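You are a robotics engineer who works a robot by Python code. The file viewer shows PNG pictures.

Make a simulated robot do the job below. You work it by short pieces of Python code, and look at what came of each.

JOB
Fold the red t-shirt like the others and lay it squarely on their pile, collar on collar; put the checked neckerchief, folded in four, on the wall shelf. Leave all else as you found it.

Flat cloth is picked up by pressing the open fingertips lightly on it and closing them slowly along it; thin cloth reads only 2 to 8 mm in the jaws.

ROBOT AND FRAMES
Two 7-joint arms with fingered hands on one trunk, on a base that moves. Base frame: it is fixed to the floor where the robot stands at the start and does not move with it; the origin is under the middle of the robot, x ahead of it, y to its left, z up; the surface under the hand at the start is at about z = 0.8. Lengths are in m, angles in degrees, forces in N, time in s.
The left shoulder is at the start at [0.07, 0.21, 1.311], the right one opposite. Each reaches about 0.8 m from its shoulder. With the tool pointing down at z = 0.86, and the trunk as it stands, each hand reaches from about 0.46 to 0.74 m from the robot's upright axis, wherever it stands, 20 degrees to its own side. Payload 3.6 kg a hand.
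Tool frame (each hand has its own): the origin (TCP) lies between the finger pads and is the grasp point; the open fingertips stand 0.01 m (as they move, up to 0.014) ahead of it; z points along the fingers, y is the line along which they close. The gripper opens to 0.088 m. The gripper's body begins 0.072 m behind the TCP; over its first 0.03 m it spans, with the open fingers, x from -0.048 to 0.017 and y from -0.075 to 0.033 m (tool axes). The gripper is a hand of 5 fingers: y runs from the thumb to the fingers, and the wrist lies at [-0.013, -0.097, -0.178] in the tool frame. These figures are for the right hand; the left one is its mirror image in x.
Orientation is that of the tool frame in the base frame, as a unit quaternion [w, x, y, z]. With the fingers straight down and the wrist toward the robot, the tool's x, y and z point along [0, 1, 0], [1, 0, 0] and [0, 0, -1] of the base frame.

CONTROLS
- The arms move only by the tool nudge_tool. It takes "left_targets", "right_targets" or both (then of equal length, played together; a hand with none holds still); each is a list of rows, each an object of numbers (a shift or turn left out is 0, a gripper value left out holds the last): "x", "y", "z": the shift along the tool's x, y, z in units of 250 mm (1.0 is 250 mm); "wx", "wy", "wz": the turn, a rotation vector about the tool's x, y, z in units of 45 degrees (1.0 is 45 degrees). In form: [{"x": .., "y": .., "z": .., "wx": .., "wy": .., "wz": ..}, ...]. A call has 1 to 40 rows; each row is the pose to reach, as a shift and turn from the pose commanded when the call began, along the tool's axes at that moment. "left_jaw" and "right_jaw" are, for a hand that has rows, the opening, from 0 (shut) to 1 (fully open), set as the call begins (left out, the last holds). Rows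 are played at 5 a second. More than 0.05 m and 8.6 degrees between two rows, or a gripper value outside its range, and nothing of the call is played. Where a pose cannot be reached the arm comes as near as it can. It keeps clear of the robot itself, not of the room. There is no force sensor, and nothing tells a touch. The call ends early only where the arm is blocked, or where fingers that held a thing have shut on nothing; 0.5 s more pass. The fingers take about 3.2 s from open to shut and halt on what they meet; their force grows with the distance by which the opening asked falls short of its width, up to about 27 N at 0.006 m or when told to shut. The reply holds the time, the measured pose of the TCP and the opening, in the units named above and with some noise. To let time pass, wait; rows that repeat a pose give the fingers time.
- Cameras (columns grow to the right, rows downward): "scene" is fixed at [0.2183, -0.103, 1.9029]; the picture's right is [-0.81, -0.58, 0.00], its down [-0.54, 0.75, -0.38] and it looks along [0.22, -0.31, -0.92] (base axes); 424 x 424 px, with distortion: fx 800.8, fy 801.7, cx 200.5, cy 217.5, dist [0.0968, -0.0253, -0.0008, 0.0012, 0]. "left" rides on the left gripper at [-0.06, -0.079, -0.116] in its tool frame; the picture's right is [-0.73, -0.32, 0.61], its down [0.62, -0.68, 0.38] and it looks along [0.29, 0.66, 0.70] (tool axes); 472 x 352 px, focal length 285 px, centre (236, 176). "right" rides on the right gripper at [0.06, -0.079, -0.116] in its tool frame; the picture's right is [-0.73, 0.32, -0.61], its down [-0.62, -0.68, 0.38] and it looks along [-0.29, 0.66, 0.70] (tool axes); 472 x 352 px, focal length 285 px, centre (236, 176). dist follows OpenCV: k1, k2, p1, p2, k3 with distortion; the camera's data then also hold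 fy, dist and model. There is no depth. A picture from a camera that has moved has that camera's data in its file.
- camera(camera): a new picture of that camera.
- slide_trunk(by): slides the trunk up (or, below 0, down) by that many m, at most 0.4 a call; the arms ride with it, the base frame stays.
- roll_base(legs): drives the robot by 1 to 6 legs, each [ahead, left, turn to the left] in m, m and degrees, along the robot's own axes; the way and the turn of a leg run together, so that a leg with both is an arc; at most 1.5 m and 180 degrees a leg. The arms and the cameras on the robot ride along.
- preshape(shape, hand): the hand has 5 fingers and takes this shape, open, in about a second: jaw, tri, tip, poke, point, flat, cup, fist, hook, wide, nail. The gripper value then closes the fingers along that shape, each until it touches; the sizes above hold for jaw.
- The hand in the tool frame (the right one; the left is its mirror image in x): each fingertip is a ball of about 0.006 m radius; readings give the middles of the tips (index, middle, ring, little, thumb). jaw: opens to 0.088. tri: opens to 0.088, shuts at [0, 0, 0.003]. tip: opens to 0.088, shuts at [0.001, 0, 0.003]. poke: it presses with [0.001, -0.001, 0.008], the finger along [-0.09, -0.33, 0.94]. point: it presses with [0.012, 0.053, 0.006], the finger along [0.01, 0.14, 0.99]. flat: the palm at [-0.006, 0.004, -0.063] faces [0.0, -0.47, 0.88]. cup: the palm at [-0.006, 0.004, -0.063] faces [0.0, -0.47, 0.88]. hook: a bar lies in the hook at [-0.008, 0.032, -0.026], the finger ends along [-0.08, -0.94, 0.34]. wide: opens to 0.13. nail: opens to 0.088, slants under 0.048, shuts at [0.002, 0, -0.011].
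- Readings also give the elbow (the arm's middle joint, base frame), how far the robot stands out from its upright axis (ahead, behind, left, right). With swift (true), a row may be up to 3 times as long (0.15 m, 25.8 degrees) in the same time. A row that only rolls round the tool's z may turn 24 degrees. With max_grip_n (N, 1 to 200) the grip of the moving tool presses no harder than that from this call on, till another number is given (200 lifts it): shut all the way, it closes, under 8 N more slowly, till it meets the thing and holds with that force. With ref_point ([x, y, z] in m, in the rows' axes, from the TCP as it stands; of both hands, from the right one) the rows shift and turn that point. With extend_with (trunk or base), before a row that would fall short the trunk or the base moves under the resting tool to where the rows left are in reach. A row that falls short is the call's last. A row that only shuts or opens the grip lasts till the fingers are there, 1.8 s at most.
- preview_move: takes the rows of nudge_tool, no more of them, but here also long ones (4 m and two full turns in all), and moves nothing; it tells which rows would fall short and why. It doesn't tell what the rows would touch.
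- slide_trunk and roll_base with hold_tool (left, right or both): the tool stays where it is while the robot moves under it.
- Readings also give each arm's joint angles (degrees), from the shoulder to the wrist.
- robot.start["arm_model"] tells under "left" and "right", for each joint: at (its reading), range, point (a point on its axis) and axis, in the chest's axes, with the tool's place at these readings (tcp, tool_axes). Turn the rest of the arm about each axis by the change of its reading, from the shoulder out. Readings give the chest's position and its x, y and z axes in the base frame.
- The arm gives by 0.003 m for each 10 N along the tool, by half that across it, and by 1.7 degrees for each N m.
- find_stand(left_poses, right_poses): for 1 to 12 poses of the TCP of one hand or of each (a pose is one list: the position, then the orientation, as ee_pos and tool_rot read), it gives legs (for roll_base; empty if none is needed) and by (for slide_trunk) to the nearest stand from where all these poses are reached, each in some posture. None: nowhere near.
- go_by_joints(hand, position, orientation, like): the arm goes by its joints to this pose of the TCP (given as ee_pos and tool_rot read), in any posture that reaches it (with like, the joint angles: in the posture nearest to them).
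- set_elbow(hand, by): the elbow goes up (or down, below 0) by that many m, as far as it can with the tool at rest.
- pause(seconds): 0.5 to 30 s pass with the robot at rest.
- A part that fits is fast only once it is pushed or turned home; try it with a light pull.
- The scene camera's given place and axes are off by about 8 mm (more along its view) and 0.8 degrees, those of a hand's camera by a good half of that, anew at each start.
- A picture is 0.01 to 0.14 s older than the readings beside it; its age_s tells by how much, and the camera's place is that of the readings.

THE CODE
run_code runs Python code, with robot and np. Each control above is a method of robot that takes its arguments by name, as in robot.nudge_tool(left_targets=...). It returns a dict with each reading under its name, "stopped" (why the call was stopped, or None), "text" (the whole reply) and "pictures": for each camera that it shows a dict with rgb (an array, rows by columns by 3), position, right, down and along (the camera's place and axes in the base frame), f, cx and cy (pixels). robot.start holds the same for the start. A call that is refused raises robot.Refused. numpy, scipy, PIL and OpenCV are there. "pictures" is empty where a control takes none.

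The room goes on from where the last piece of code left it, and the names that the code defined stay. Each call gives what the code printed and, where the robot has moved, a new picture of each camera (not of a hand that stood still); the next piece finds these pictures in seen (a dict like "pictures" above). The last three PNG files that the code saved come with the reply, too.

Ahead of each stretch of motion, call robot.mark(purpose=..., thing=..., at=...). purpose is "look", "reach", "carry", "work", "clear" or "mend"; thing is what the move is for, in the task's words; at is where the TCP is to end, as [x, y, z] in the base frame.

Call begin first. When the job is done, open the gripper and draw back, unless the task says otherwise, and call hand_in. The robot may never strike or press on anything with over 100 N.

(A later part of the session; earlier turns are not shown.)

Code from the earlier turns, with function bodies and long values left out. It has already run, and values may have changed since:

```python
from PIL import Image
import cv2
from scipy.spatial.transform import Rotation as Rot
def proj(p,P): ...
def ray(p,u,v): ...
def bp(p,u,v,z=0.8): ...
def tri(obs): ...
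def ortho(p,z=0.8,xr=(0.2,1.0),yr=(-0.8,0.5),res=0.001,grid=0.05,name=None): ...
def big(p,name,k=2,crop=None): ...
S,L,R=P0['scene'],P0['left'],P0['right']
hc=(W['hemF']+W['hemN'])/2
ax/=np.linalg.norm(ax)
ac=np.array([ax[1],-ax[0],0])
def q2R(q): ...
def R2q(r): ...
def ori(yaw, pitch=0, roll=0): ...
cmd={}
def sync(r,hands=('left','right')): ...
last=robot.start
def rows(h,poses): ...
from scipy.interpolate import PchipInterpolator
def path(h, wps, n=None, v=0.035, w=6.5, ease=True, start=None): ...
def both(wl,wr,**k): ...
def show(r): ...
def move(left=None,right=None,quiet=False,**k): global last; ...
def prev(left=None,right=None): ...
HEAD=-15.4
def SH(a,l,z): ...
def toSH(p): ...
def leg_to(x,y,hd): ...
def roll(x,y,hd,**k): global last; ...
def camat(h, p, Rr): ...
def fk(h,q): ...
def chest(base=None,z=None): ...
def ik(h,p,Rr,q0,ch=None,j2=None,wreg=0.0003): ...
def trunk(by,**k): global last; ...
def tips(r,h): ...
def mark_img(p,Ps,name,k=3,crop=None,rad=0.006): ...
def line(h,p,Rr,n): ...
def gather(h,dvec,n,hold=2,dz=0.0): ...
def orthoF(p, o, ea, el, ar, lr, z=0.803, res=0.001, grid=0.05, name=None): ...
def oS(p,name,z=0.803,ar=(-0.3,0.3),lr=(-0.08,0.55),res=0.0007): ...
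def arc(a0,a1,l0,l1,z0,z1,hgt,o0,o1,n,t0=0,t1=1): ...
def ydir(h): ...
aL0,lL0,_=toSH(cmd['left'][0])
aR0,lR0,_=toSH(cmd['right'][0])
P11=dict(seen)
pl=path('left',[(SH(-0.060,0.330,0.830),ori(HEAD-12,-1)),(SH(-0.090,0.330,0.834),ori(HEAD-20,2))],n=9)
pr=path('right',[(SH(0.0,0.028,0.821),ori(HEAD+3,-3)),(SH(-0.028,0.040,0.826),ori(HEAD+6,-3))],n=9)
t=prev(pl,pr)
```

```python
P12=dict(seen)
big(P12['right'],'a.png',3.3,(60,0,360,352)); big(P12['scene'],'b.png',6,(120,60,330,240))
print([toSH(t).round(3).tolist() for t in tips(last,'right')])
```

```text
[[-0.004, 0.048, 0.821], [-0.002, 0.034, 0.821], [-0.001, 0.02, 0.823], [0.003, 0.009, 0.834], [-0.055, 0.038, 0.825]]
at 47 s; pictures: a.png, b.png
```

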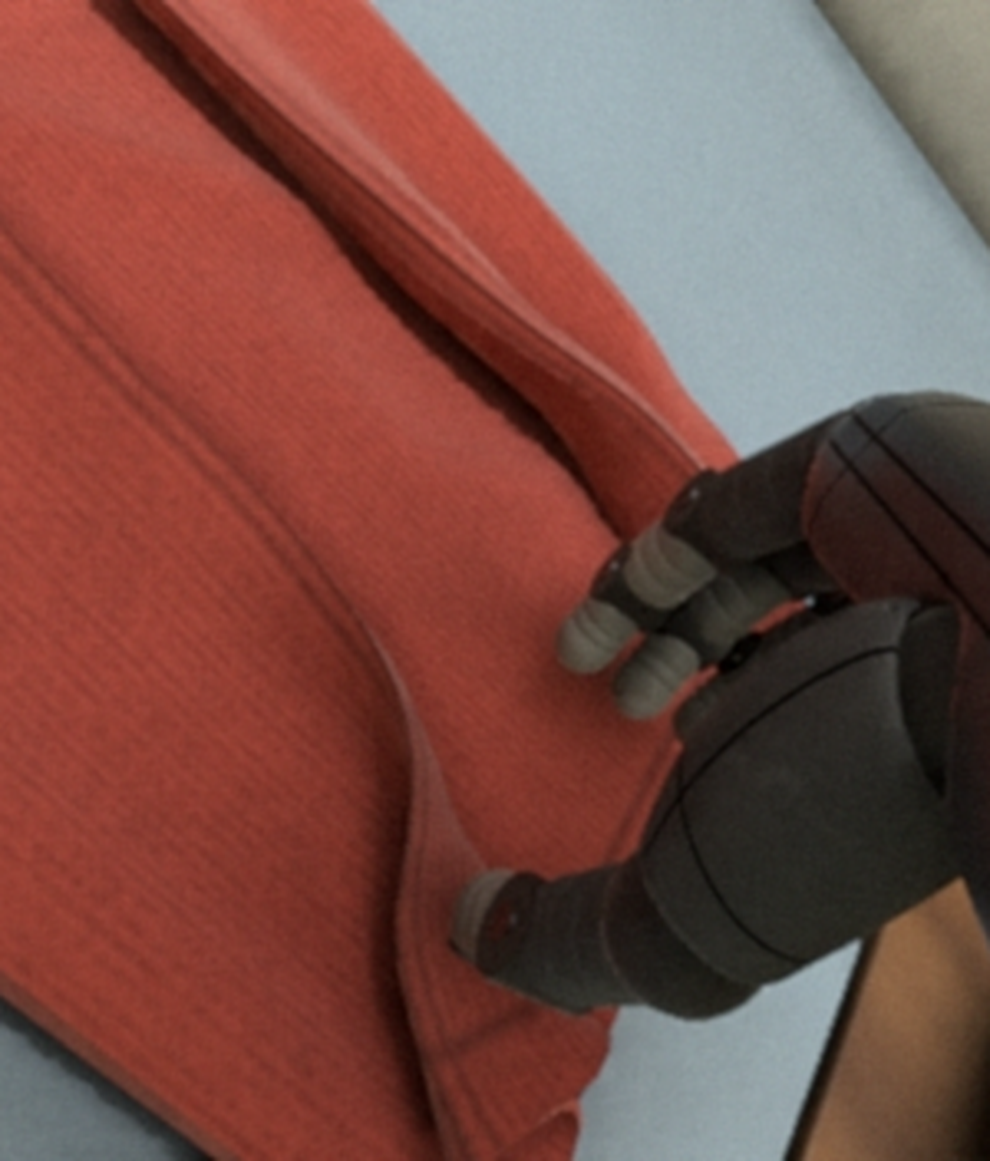

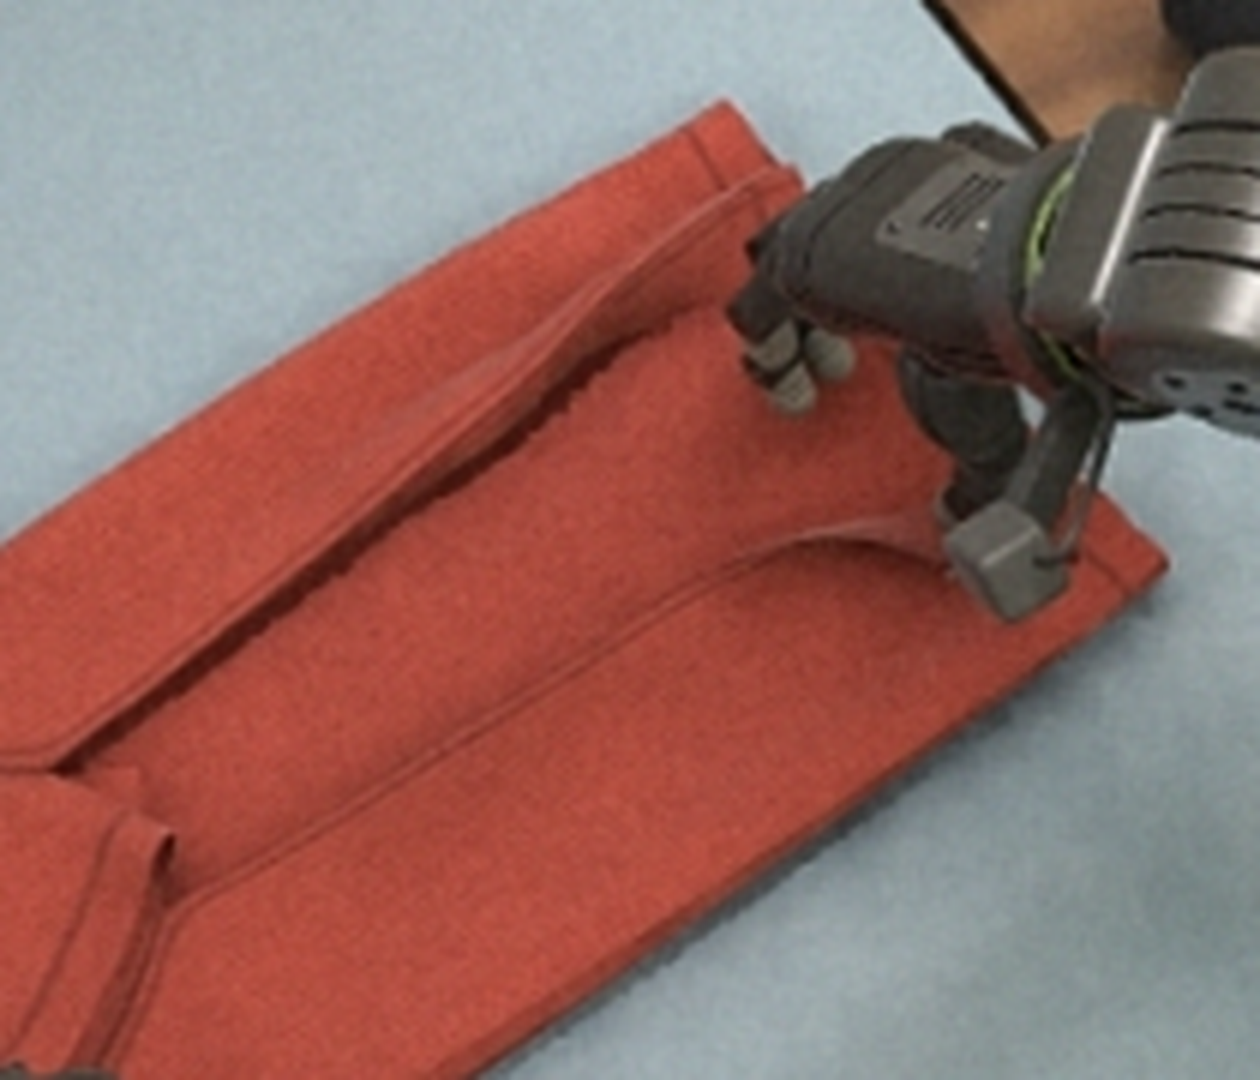

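```python
OF=ori(HEAD-90,2.5)
pr=path('right',[(SH(-0.005,0.035,0.838),ori(HEAD+6,0)),(SH(-0.01,0.0,0.89),ori(HEAD,5)),(SH(-0.10,-0.15,0.95),ori(HEAD-5,10))],n=16)
pl=path('left',[(SH(-0.085,0.335,0.865),ori(HEAD-30,2)),(SH(-0.02,0.37,0.875),ori(HEAD-72,2)),(SH(0.011,0.376,0.845),OF)],n=16)
t=prev(pl,pr); print(t)
q=last['left_joint angles']
for p,o in[pl[-1],(SH(0.011,0.376,0.812),OF),(SH(0.011,0.22,0.91),OF),(SH(0.011,0.105,0.835),OF),(SH(0.011,-0.02,0.835),ori(HEAD-90,5))]:
    q,e,pts=ik('left',p,o,q); el=chest()[0]+chest()[1]@pts[3]; print(q,e,'elbow v %.2f z %.2f'%(el@[0.36,0.933,0],el[2]))
```

```text
every row is in reach
left fingertips at the last pose, as now bent (base frame): [[0.592, -0.34, 0.843], [0.605, -0.345, 0.843], [0.619, -0.348, 0.846], [0.631, -0.352, 0.856], [0.611, -0.291, 0.84]]
right fingertips at the last pose, as now bent (base frame): [[0.382, -0.799, 0.951], [0.377, -0.812, 0.951], [0.371, -0.825, 0.954], [0.367, -0.836, 0.965], [0.331, -0.786, 0.943]]
[ 31.2  41.2 -34.7  88.4  83.  -73.5 -59.9] 0.0 elbow v 0.14 z 1.01
[ 29.7  39.3 -35.6  83.9  82.2 -70.9 -64.1] 0.0 elbow v 0.14 z 1.00
[ 44.   23.3 -42.6  89.   70.5 -77.1 -39.2] 0.0 elbow v 0.05 z 1.01
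[ 46.1   4.7 -50.1  64.9  62.5 -65.  -44.1] 0.0 elbow v -0.05 z 1.01
[ 66.6 -23.  -84.6  12.7 109.7 -46.  -64. ] 0.0005 elbow v -0.20 z 1.10
at 47 s; pictures: scene
```

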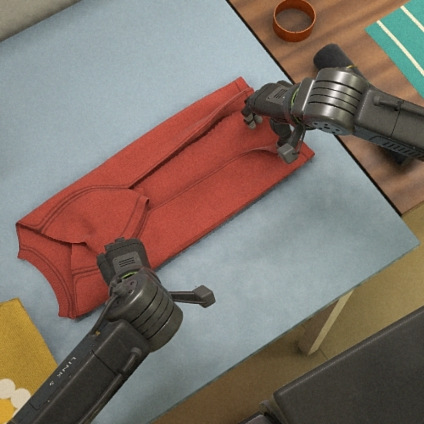

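```python
robot.mark(purpose='reach',thing='red t-shirt',at=SH(0.011,0.376,0.813).tolist())
r=move(pl,pr,left_jaw=0.8)
oS(robot.camera(camera='scene')['pictures']['scene'],'c.png');
print([toSH(t).round(3).tolist() for t in tips(last,'left')])
```

```text
t 50.8 stopped None
left [ 0.6035 -0.3177  0.8446] err mm [ 0.4 -0.4 -0.4] ang 0.2 grip 0.071 J [51.5, 52.8, -69.0, 88.5, 102.4, -54.8, -61.0] elb [0.47, 0.009, 1.085]
right [ 0.3558 -0.7945  0.9499] err mm [-0.5  0.3 -0.1] ang 0.2 grip 0.04 J [-5.8, 73.9, -4.8, 124.8, 42.8, -51.1, 40.1] elb [-0.061, -0.784, 1.116]
[[0.007, 0.335, 0.843], [0.021, 0.335, 0.843], [0.035, 0.334, 0.846], [0.047, 0.334, 0.859], [0.011, 0.417, 0.84]]
at 51 s; pictures: scene, right, left, c.png
```

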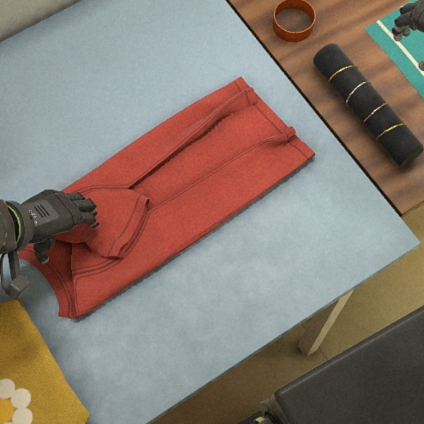

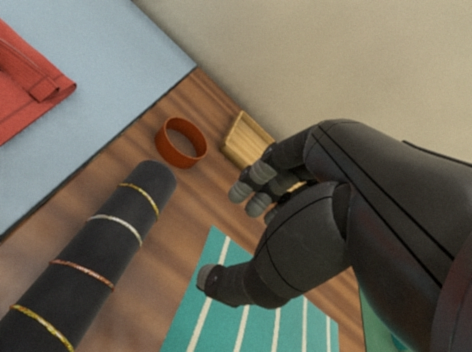

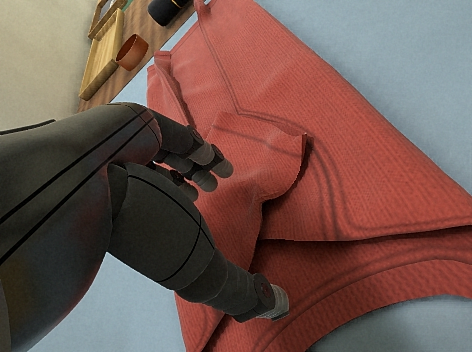

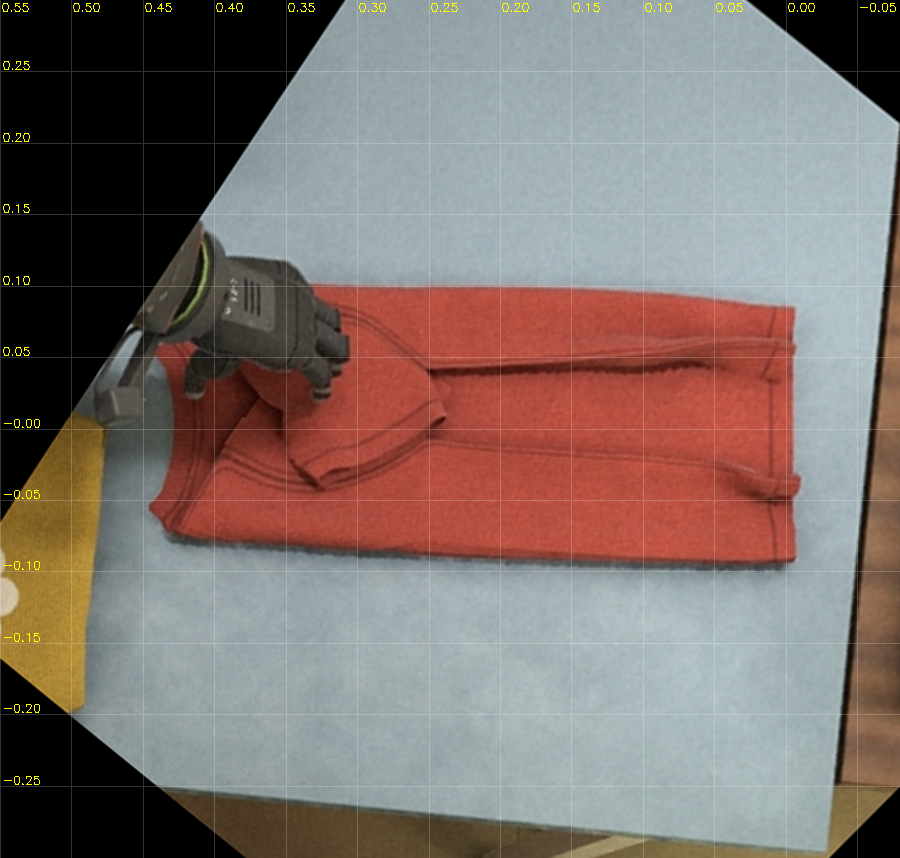

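```python
P13=dict(seen)
r=move([(SH(0.010,0.375,z),OF) for z in(0.83,0.82,0.814,0.811)])
print([toSH(t).round(3).tolist() for t in tips(last,'left')])
r=move(gather('left',ydir('left')*0.038,12,3,dz=0.0),left_jaw=0)
print([toSH(t).round(3).tolist() for t in tips(last,'left')])
oS(robot.camera(camera='scene')['pictures']['scene'],'c.png');
```

```text
t 51.9 stopped None
left [ 0.6027 -0.3188  0.8127] err mm [ 0.8 -0.8  1.7] ang 0.3 grip 0.071 J [48.5, 50.4, -69.0, 84.4, 102.2, -52.7, -64.8] elb [0.467, 0.001, 1.071]
right [ 0.3556 -0.7946  0.9501] err mm [-0.7  0.2  0.1] ang 0.3 grip 0.04 J [-5.6, 73.9, -4.9, 124.8, 42.8, -51.3, 40.1] elb [-0.06, -0.784, 1.116]
[[0.006, 0.334, 0.811], [0.02, 0.333, 0.812], [0.034, 0.333, 0.814], [0.047, 0.333, 0.827], [0.01, 0.416, 0.808]]
t 55.4 stopped None
left [ 0.5926 -0.3551  0.8142] err mm [ 0.8 -0.5  3.2] ang 0.3 grip 0.0 J [51.2, 46.3, -72.1, 84.6, 99.1, -50.8, -59.2] elb [0.476, -0.021, 1.068]
right [ 0.3552 -0.7945  0.9495] err mm [-1.1  0.3 -0.5] ang 0.2 grip 0.04 J [-5.5, 73.8, -5.0, 124.7, 42.8, -51.3, 40.0] elb [-0.06, -0.784, 1.115]
[[0.005, 0.334, 0.81], [0.019, 0.333, 0.811], [0.035, 0.336, 0.813], [0.047, 0.337, 0.825], [0.01, 0.348, 0.811]]
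at 55 s; pictures: scene, left, c.png
```

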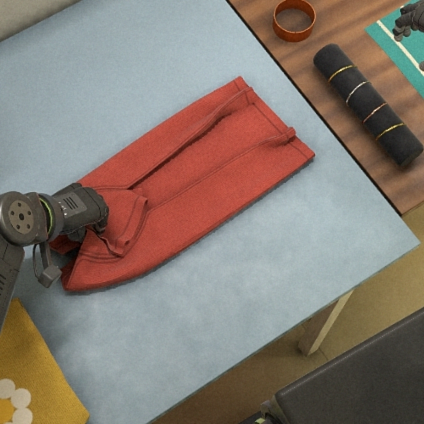

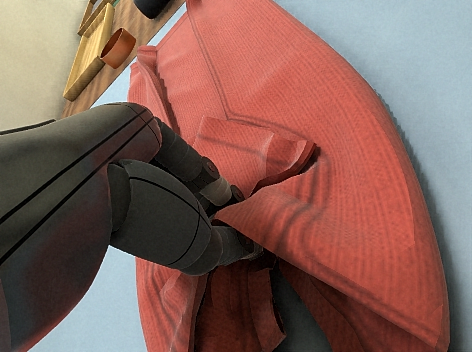

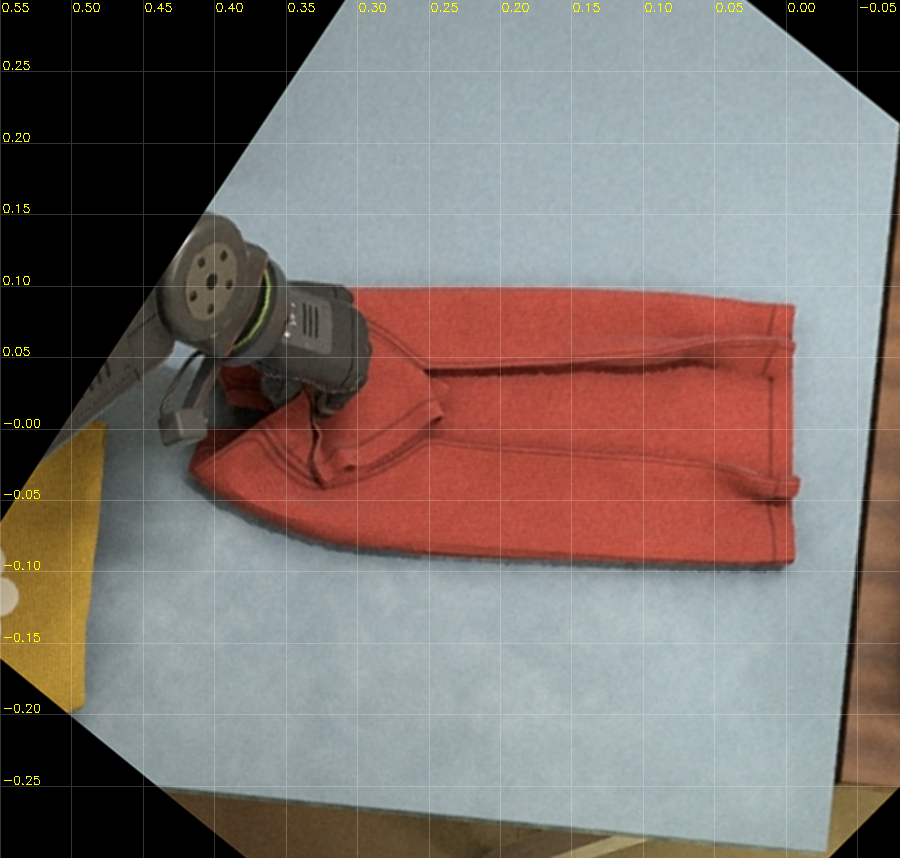

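```python
P14=dict(seen)
big(P14['left'],'a.png',3.5,(120,60,472,352)); big(P14['scene'],'b.png',6,(0,150,180,320))
```

```text
at 55 s; pictures: a.png, b.png
```

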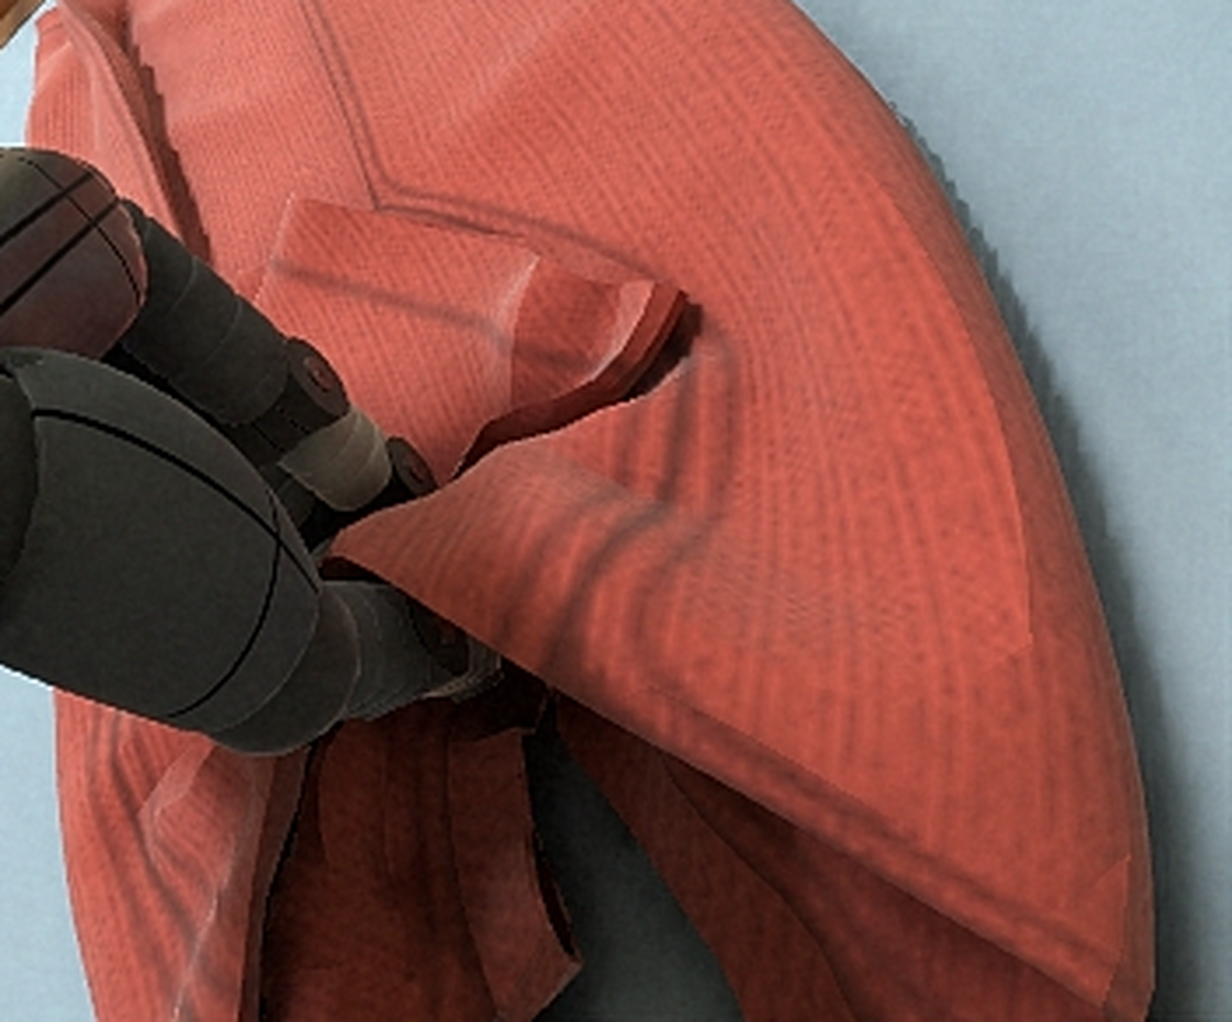

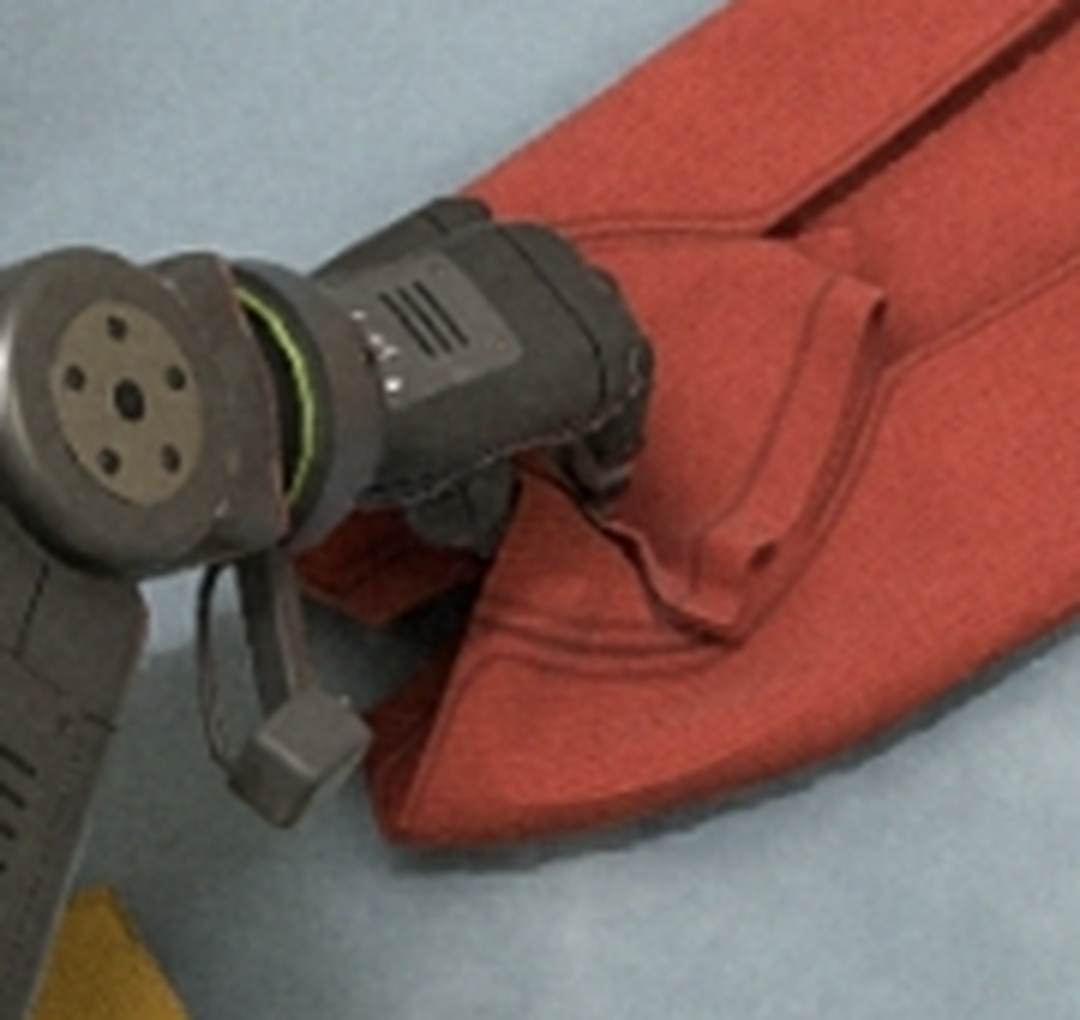

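```python
robot.mark(purpose='mend',thing='red t-shirt',at=SH(0.010,0.376,0.811).tolist())
r=move(gather('left',-ydir('left')*0.039,12,3,dz=0.0),left_jaw=0.8)
print([toSH(t).round(3).tolist() for t in tips(last,'left')])
oS(robot.camera(camera='scene')['pictures']['scene'],'c.png');
```

```text
t 58.6 stopped None
left [ 0.6028 -0.3176  0.8126] err mm [ 0.6 -0.6  1.6] ang 0.3 grip 0.0696 J [48.9, 50.7, -69.6, 84.4, 102.8, -52.4, -65.2] elb [0.468, 0.002, 1.072]
right [ 0.3555 -0.7949  0.9493] err mm [-0.8 -0.1 -0.7] ang 0.3 grip 0.04 J [-5.6, 73.9, -5.0, 124.7, 42.8, -51.2, 40.0] elb [-0.06, -0.784, 1.116]
[[0.006, 0.334, 0.812], [0.02, 0.335, 0.812], [0.034, 0.334, 0.815], [0.047, 0.334, 0.828], [0.011, 0.417, 0.809]]
at 59 s; pictures: scene, left, c.png
```

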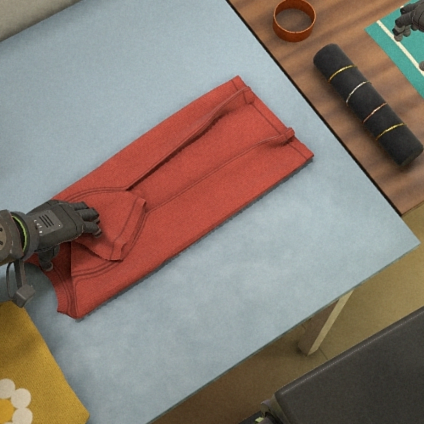

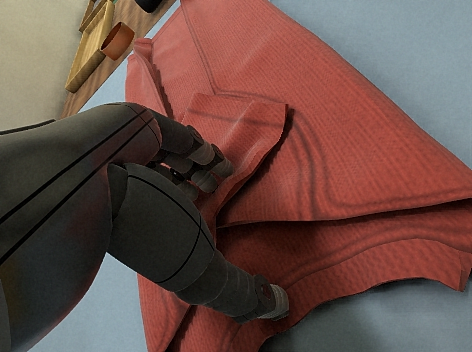

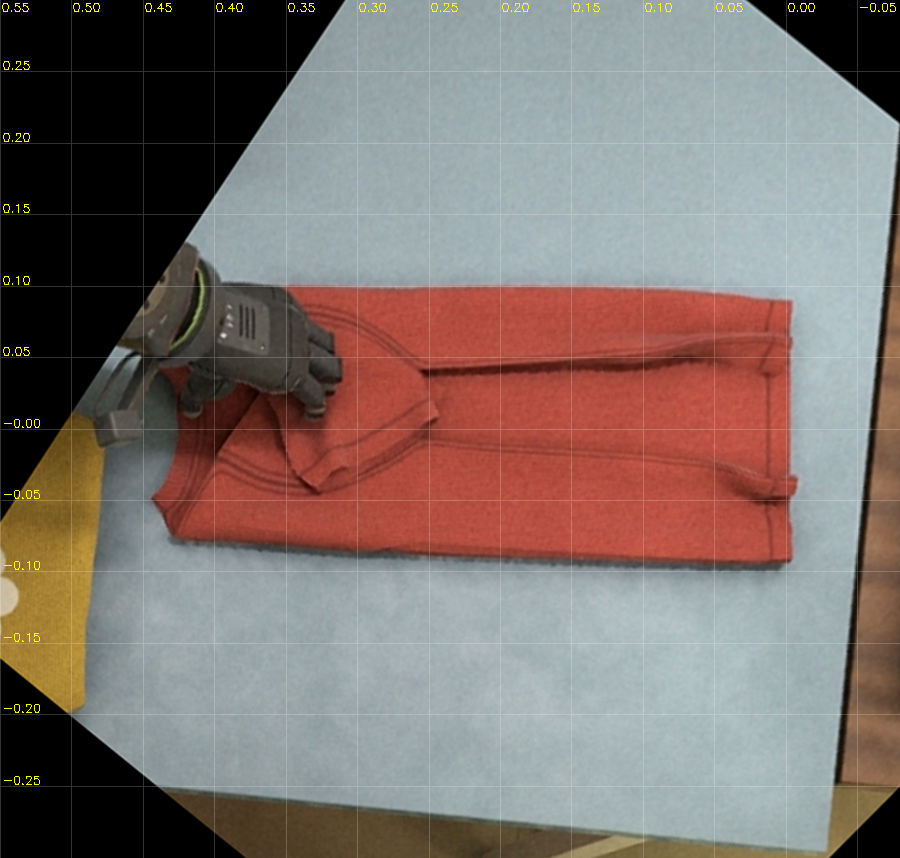

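```python
P15=dict(seen)
def ikpath(h,poses,q0,ch=None,lab=''):
    q=q0; ch=ch or chest()
    for p,o in poses:
        q,e,pts=ik(h,p,o,q,ch); el=ch[0]+ch[1]@pts[3]
        print(lab,h,q.round(0),e,'elbow(chest)',pts[3].round(2),'u %.2f v %.2f z %.2f'%(el@[0.933,-0.36,0],el@[0.36,0.933,0],el[2]))
yl,yr=-75,20
for (aa,ll,hd) in[(-0.508,0.263,-25.2),(-0.508,0.215,-28),(-0.508,0.22,-34)]:
    st=SH(aa,ll,0); ch=chest([st[0],st[1],hd],1.206)
    ikpath('left',[(SH(0.066,0.398,0.812),ori(HEAD+yl)),(SH(0.066,0.22,0.98),ori(HEAD+yl)),(SH(0.066,0.045,0.83),ori(HEAD+yl)),(SH(0.066,0.015,0.815),ori(HEAD+yl))],last['left_joint angles'],ch,str(hd))
    ikpath('right',[(SH(-0.052,0.41,0.812),ori(HEAD+yr)),(SH(-0.052,0.22,0.98),ori(HEAD+yr)),(SH(-0.06,0.015,0.815),ori(HEAD+yr))],[30,30,-50,100,20,-60,40],ch,str(hd))
```

```text
-25.2 left [ 52.  48. -70.  76.  98. -49. -54.] 0.0 elbow(chest) [ 0.25  0.42 -0.13] u 0.45 v 0.16 z 1.08
-25.2 left [ 73.  32. -73.  84.  85. -61. -18.] 0.0 elbow(chest) [ 0.33  0.35 -0.07] u 0.53 v 0.08 z 1.13
-25.2 left [ 65.  -9. -76.  30.  83. -45. -36.] 0.0 elbow(chest) [ 0.34  0.14 -0.12] u 0.52 v -0.13 z 1.08
-25.2 left [ 66. -20. -78.  11.  93. -41. -48.] 0.0082 elbow(chest) [ 0.32  0.08 -0.11] u 0.50 v -0.19 z 1.10
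-25.2 right [ 35. -14. -70.  74.   3. -71.  45.] 0.0 elbow(chest) [ 0.24 -0.11 -0.23] u 0.41 v -0.37 z 0.97
-25.2 right [ 69.  25. -78. 116.  43. -81.  58.] 0.0 elbow(chest) [ 0.34 -0.31 -0.1 ] u 0.49 v -0.58 z 1.11
-25.2 right [ 54.  55. -86. 108.  38. -41.  40.] 0.0 elbow(chest) [ 0.23 -0.44 -0.11] u 0.37 v -0.70 z 1.09
-28 left [ 48.  57. -67.  77. 105. -49. -61.] 0.0 elbow(chest) [ 0.22  0.46 -0.12] u 0.45 v 0.14 z 1.09
-28 left [ 70.  44. -70.  91.  88. -61. -20.] 0.0 elbow(chest) [ 0.3   0.4  -0.07] u 0.52 v 0.07 z 1.13
-28 left [ 62.   9. -78.  55.  78. -46. -24.] 0.0 elbow(chest) [ 0.34  0.23 -0.14] u 0.55 v -0.10 z 1.07
-28 left [ 62.   1. -77.  43.  80. -44. -30.] 0.0 elbow(chest) [ 0.34  0.19 -0.14] u 0.54 v -0.14 z 1.07
-28 right [ 50. -23. -90.  60.  19. -63.  61.] 0.0019 elbow(chest) [ 0.28 -0.06 -0.17] u 0.44 v -0.38 z 1.03
-28 right [ 72.  13. -82. 109.  43. -81.  61.] 0.0 elbow(chest) [ 0.36 -0.25 -0.09] u 0.50 v -0.58 z 1.12
-28 right [ 58.  45. -91. 107.  34. -46.  47.] 0.0 elbow(chest) [ 0.27 -0.4  -0.12] u 0.40 v -0.72 z 1.08
-34 left [ 43.  66. -67.  82. 109. -44. -61.] 0.0 elbow(chest) [ 0.18  0.48 -0.1 ] u 0.46 v 0.14 z 1.11
-34 left [ 67.  53. -68.  97.  87. -60. -18.] 0.0 elbow(chest) [ 0.26  0.44 -0.07] u 0.53 v 0.08 z 1.14
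-34 left [ 61.  19. -76.  64.  74. -45. -17.] 0.0 elbow(chest) [ 0.33  0.28 -0.14] u 0.56 v -0.08 z 1.07
-34 left [ 60.  12. -76.  54.  75. -44. -21.] 0.0 elbow(chest) [ 0.34  0.25 -0.14] u 0.56 v -0.12 z 1.06
-34 right [ 47. -23. -90.  63.  16. -60.  57.] 0.0159 elbow(chest) [ 0.27 -0.06 -0.18] u 0.42 v -0.40 z 1.02
-34 right [ 69.   6. -79. 104.  42. -81.  55.] 0.0 elbow(chest) [ 0.36 -0.21 -0.1 ] u 0.48 v -0.57 z 1.10
-34 right [ 56.  37. -86. 102.  38. -48.  38.] 0.0 elbow(chest) [ 0.29 -0.37 -0.14] u 0.37 v -0.71 z 1.06
at 59 s; pictures: none, as the robot has not moved
```

```python
OL=ori(HEAD-75,2.5); OR=ori(HEAD+35,0)
gl=(0.066,0.395); gr=(-0.052,0.406)
n=22
pl=[(SH(0.010,0.376,0.828),OF),(SH(0.012,0.377,0.848),OF)]
pl+=path('left',[(SH(0.04,0.388,0.858),ori(HEAD-82,2.5)),(SH(*gl,0.842),OL)],n=10,start=pl[-1]); pl+=[pl[-1]]*(n-len(pl))
pr=path('right',[(SH(-0.085,0.10,0.93),ori(HEAD+10,5)),(SH(-0.062,0.33,0.885),ori(HEAD+30,0)),(SH(*gr,0.842),OR)],n=n)
t=prev(pl,pr); print(t)
if t.startswith('every'):
    robot.mark(purpose='reach',thing='red t-shirt',at=SH(*gl,0.812).tolist())
    r=move(pl,pr,left_jaw=0.35,right_jaw=0.35)
    oS(robot.camera(camera='scene')['pictures']['scene'],'c.png');
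```

```text
every row is in reach
left fingertips at the last pose, as now bent (base frame): [[0.656, -0.355, 0.84], [0.67, -0.355, 0.84], [0.684, -0.356, 0.843], [0.697, -0.355, 0.856], [0.662, -0.272, 0.838]]
right fingertips at the last pose, as now bent (base frame): [[0.573, -0.258, 0.838], [0.577, -0.271, 0.838], [0.582, -0.285, 0.841], [0.588, -0.295, 0.851], [0.524, -0.281, 0.839]]
t 65.6 stopped None
left [ 0.6621 -0.3137  0.8416] err mm [ 0.9 -0.1 -0.4] ang 0.3 grip 0.0308 J [52.9, 50.4, -67.9, 79.9, 99.4, -50.3, -52.5] elb [0.476, -0.003, 1.085]
right [ 0.5494 -0.2719  0.8411] err mm [-1.  -0.3 -0.9] ang 0.3 grip 0.0316 J [61.0, -5.8, -93.6, 80.8, 32.6, -60.2, 53.1] elb [0.309, -0.565, 1.059]
at 66 s; pictures: scene, right, left, c.png
```

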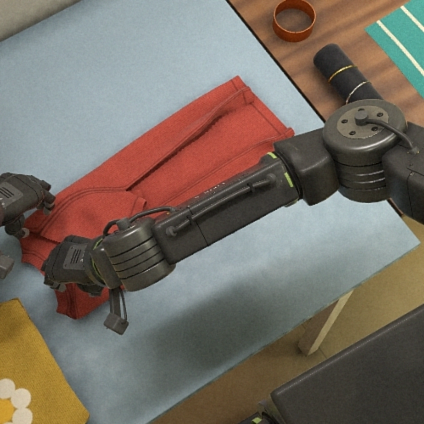

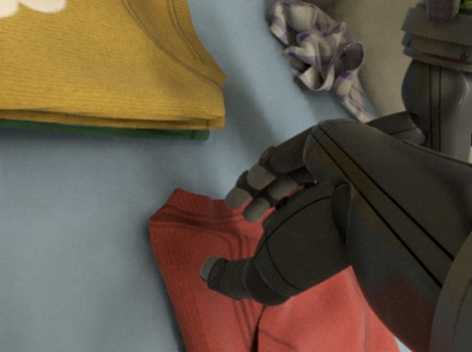

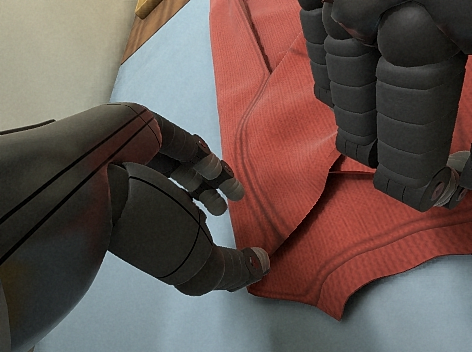

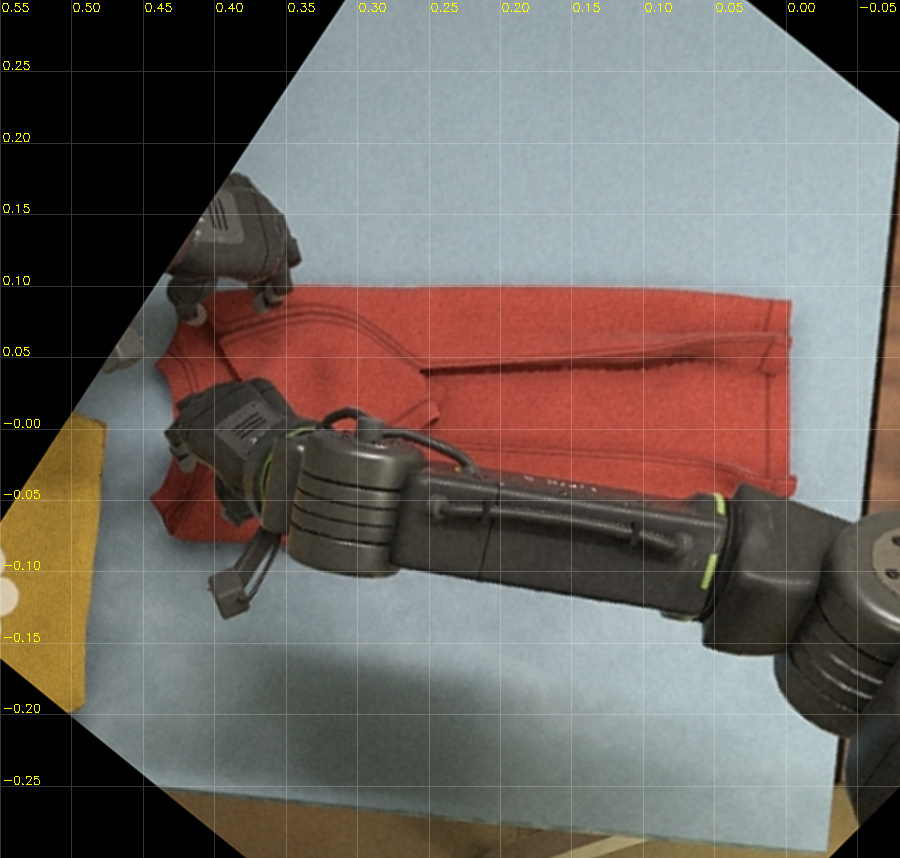

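```python
P16=dict(seen)
def ov(p,name,Ps,z,ar,lr,res,o=None,ea=None,el=None):
    o=hc if o is None else o; ea=ac if ea is None else ea; el=ax if el is None else el
    im=orthoF(p,o,ea,el,ar,lr,z=z,res=res)
    for X in Ps:
        d=np.asarray(X)-o; a_,l_=d@ea,d@el
        cv2.circle(im,(int((lr[1]-l_)/res),int((ar[1]-a_)/res)),int(0.006/res),(0,255,0),1)
    Image.fromarray(im).save(name)
T=np.r_[tips(last,'left')[[0,1,2,4]],tips(last,'right')[[0,1,2,4]]]
ov(P16['left'],'a.png',T,0.806,(-0.11,0.13),(0.28,0.5),0.0003)
ov(P16['right'],'b.png',T,0.806,(-0.11,0.13),(0.28,0.5),0.0003)
big(P16['right'],'c.png',3,(0,0,420,200))
```

```text
at 66 s; pictures: a.png, b.png, c.png
```

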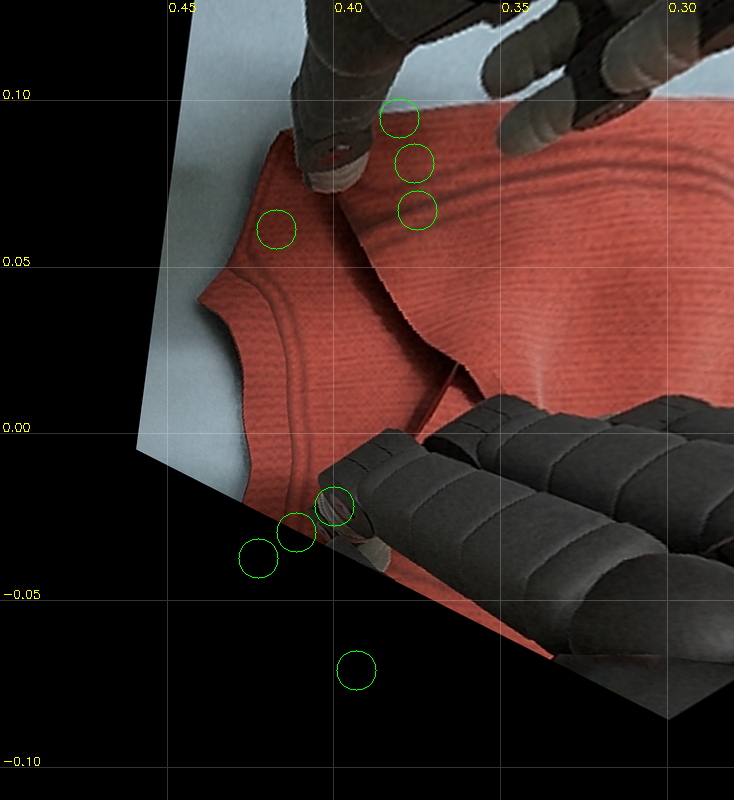

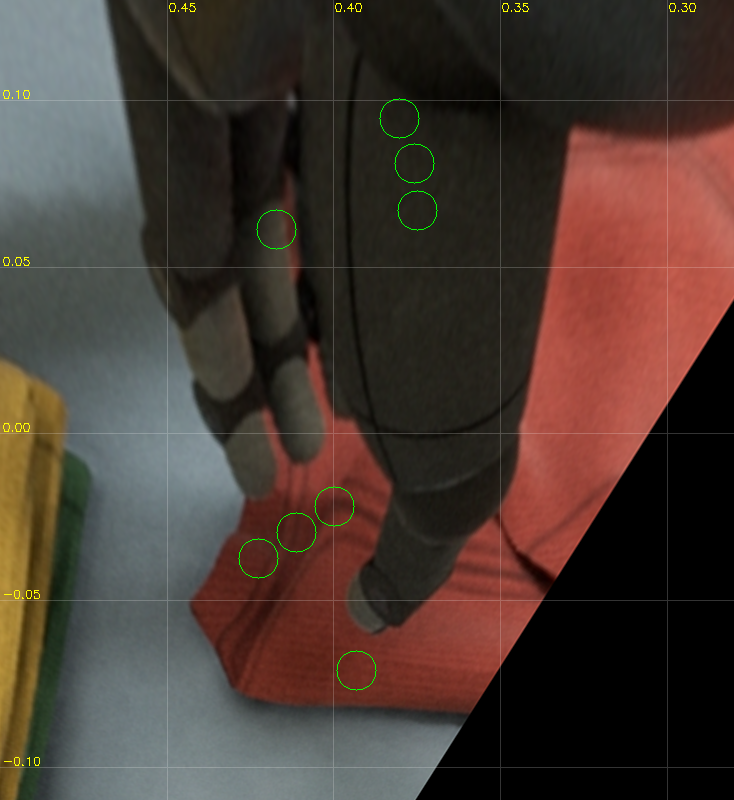

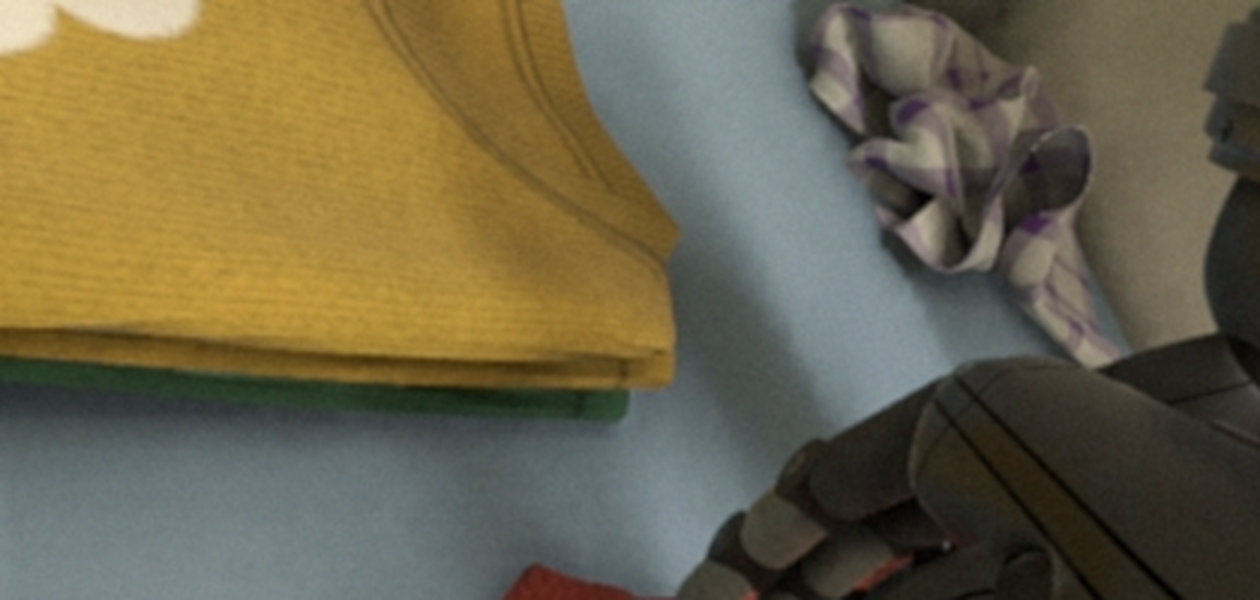

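```python
print('yellow far-right corner',tri([(P16['right'],223.5,117),(S,18,298)]))
gl=(0.066,0.396); gr=(-0.051,0.407)
zs=(0.828,0.818,0.813,0.810)
r=move([(SH(*gl,z+0.0005),OL) for z in zs],[(SH(*gr,z),OR) for z in zs])
r=move(gather('left',ydir('left')*0.017,4,3),gather('right',ydir('right')*0.015,4,3),left_jaw=0,right_jaw=0)
print([toSH(t).round(3).tolist() for t in tips(last,'left')],[toSH(t).round(3).tolist() for t in tips(last,'right')])
oS(robot.camera(camera='scene')['pictures']['scene'],'c.png');
```

```text
yellow far-right corner (array([ 0.61010152, -0.21464321,  0.83017011]), [0.0012294301612463302, 0.001229430161246283])
t 66.9 stopped None
left [ 0.6612 -0.3132  0.8123] err mm [-0.3 -0.6  1.8] ang 0.1 grip 0.031 J [50.1, 48.0, -67.6, 75.5, 100.3, -48.4, -57.0] elb [0.473, -0.012, 1.071]
right [ 0.55   -0.2711  0.812 ] err mm [-1.6 -0.2  2. ] ang 0.3 grip 0.0298 J [55.5, -6.8, -91.7, 75.9, 28.7, -57.7, 49.4] elb [0.297, -0.553, 1.035]
t 68.9 stopped None
left [ 0.6614 -0.3305  0.8128] err mm [ 0.  -0.9  2.3] ang 0.1 grip 0.0 J [51.1, 45.6, -68.0, 74.3, 98.8, -48.4, -55.2] elb [0.477, -0.024, 1.068]
right [ 0.5646 -0.2666  0.8112] err mm [-1.1 -0.7  1.2] ang 0.3 grip 0.0016 J [55.9, -9.4, -91.1, 70.6, 30.3, -55.8, 47.2] elb [0.301, -0.54, 1.039]
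[[0.067, 0.376, 0.81], [0.08, 0.38, 0.81], [0.092, 0.386, 0.812], [0.107, 0.387, 0.823], [0.069, 0.388, 0.809]] [[-0.042, 0.419, 0.808], [-0.036, 0.406, 0.809], [-0.027, 0.394, 0.811], [-0.018, 0.386, 0.821], [-0.048, 0.407, 0.81]]
at 69 s; pictures: scene, right, left, c.png
```

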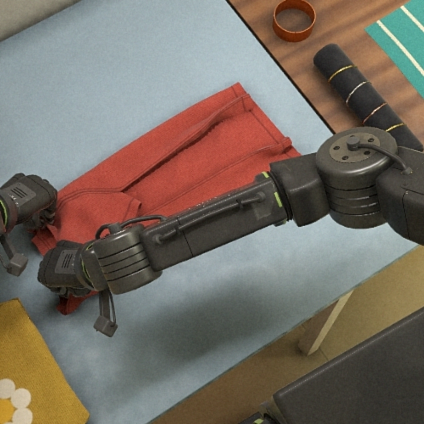

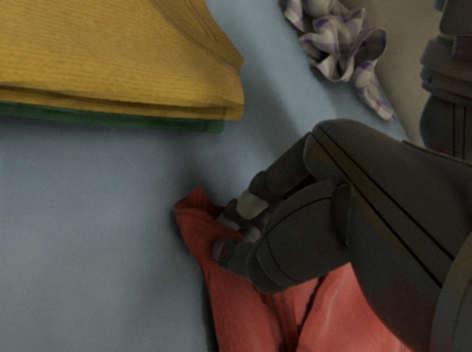

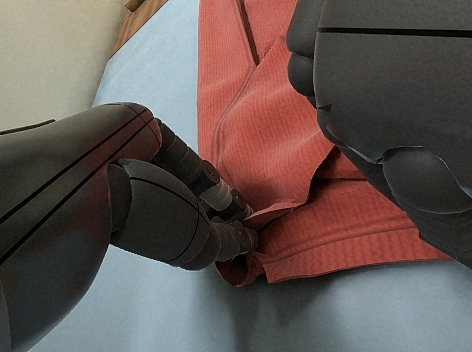

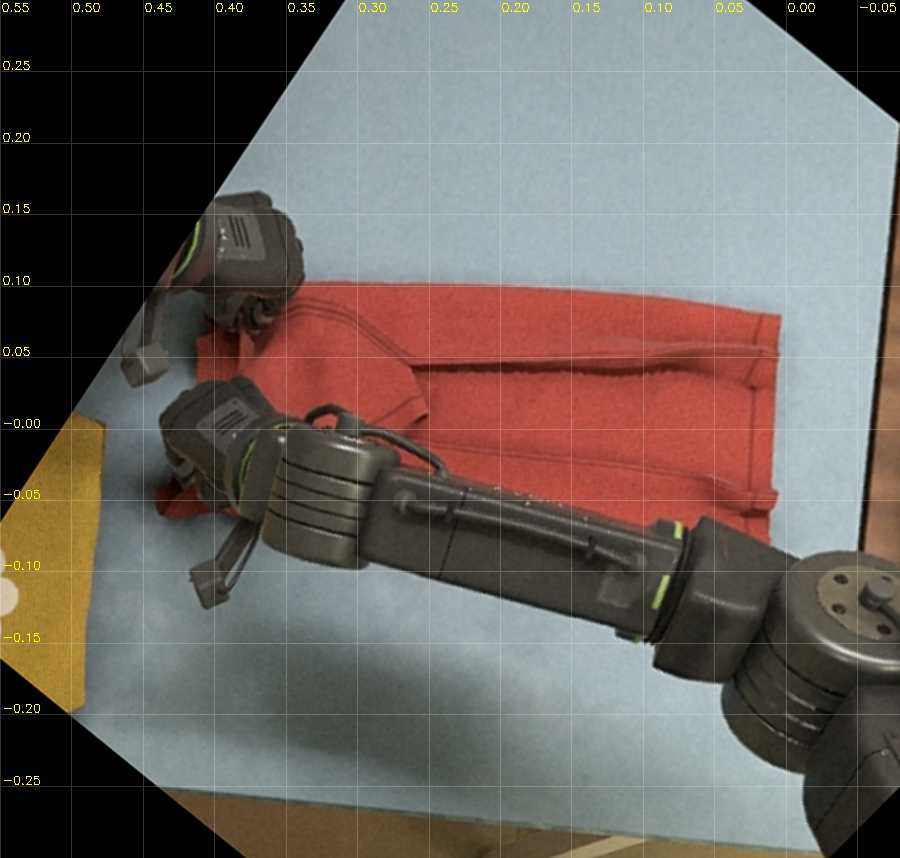

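```python
P17=dict(seen)
print(toSH(cmd['left'][0]),toSH(cmd['right'][0]))
def ra(deg): return Rot.from_rotvec(ac*deg,degrees=True)   # + leans the hand toward the hem
print((ra(15)*OR).apply([0,0,-1])@ax)
wl=[(SH(0.069,0.365,0.870),OL),(SH(0.066,0.315,0.925),OL),(SH(0.061,0.235,0.952),OL),(SH(0.057,0.160,0.912),OL),(SH(0.053,0.102,0.860),OL),(SH(0.052,0.078,0.836),OL)]
wr=[(SH(-0.042,0.394,0.878),ra(2)*OR),(SH(-0.046,0.337,0.942),ra(5)*OR),(SH(-0.053,0.240,0.970),ra(8)*OR),(SH(-0.059,0.155,0.922),ra(11)*OR),(SH(-0.063,0.090,0.862),ra(14)*OR),(SH(-0.065,0.062,0.834),ra(15)*OR)]
def both_sync(wl,wr,v=0.03,w=6.0,n=None,ease=0.5):
    # both hands pass their waypoints at the same time
    A={'left':[cmd['left']]+wl,'right':[cmd['right']]+wr}
    seg=np.array([max(max(np.linalg.norm(np.asarray(A[h][i+1][0])-A[h][i][0])/v,np.degrees((A[h][i][1].inv()*A[h][i+1][1]).magnitude())/w) for h in A) for i in range(len(wl))])+1e-3
    s=np.r_[0,np.cumsum(seg)]; n=n or int(np.ceil(s[-1]*1.25))
    t=np.arange(1,n+1)/n; t=t-ease*np.sin(2*np.pi*t)/(2*np.pi); out=[]
    for h in('left','right'):
        R0=A[h][0][1]; X=np.array([np.r_[p,(R0.inv()*r_).as_rotvec(degrees=True)] for p,r_ in A[h]])
        Y=PchipInterpolator(s,X)(t*s[-1]); out.append([(y[:3],R0*Rot.from_rotvec(y[3:],degrees=True)) for y in Y])
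    return out
pl,pr=both_sync(wl,wr); print(len(pl))
t=prev(pl,pr); print(t)
```

```text
[0.07040554 0.37958077 0.8105    ] [-0.03871566  0.41560785  0.81      ]
-0.25881904510252074
21
every row is in reach
left fingertips at the last pose, as now bent (base frame): [[0.559, -0.617, 0.833], [0.573, -0.617, 0.833], [0.587, -0.615, 0.836], [0.6, -0.616, 0.846], [0.565, -0.608, 0.833]]
right fingertips at the last pose, as now bent (base frame): [[0.443, -0.594, 0.833], [0.448, -0.608, 0.829], [0.452, -0.621, 0.828], [0.458, -0.635, 0.836], [0.439, -0.604, 0.831]]
at 70 s; pictures: scene
```

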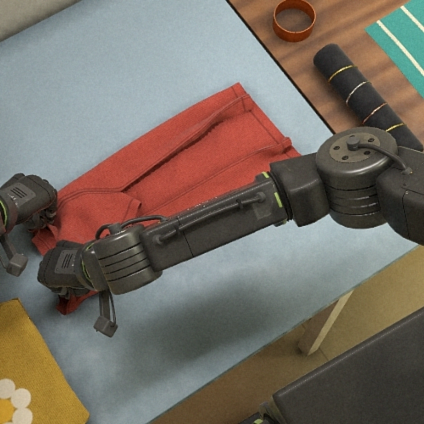

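```python
robot.mark(purpose='work',thing='red t-shirt',at=pl[-1][0].tolist())
r=move(pl,pr)
oS(robot.camera(camera='scene')['pictures']['scene'],'c.png',z=0.815,ar=(-0.2,0.2),lr=(-0.08,0.4),res=0.0005);
```

```text
t 75.5 stopped None
left [ 0.5637 -0.616   0.836 ] err mm [ 0.3 -0.5  0. ] ang 0.2 grip 0.0 J [62.7, 5.5, -79.2, 55.5, 77.9, -43.5, -23.6] elb [0.473, -0.242, 1.07]
right [ 0.4459 -0.5999  0.8336] err mm [-0.5 -0.1 -0.4] ang 0.3 grip 0.0 J [51.7, 55.3, -82.1, 105.1, 69.8, -26.1, 6.7] elb [0.089, -0.789, 1.087]
at 76 s; pictures: scene, right, left, c.png
```

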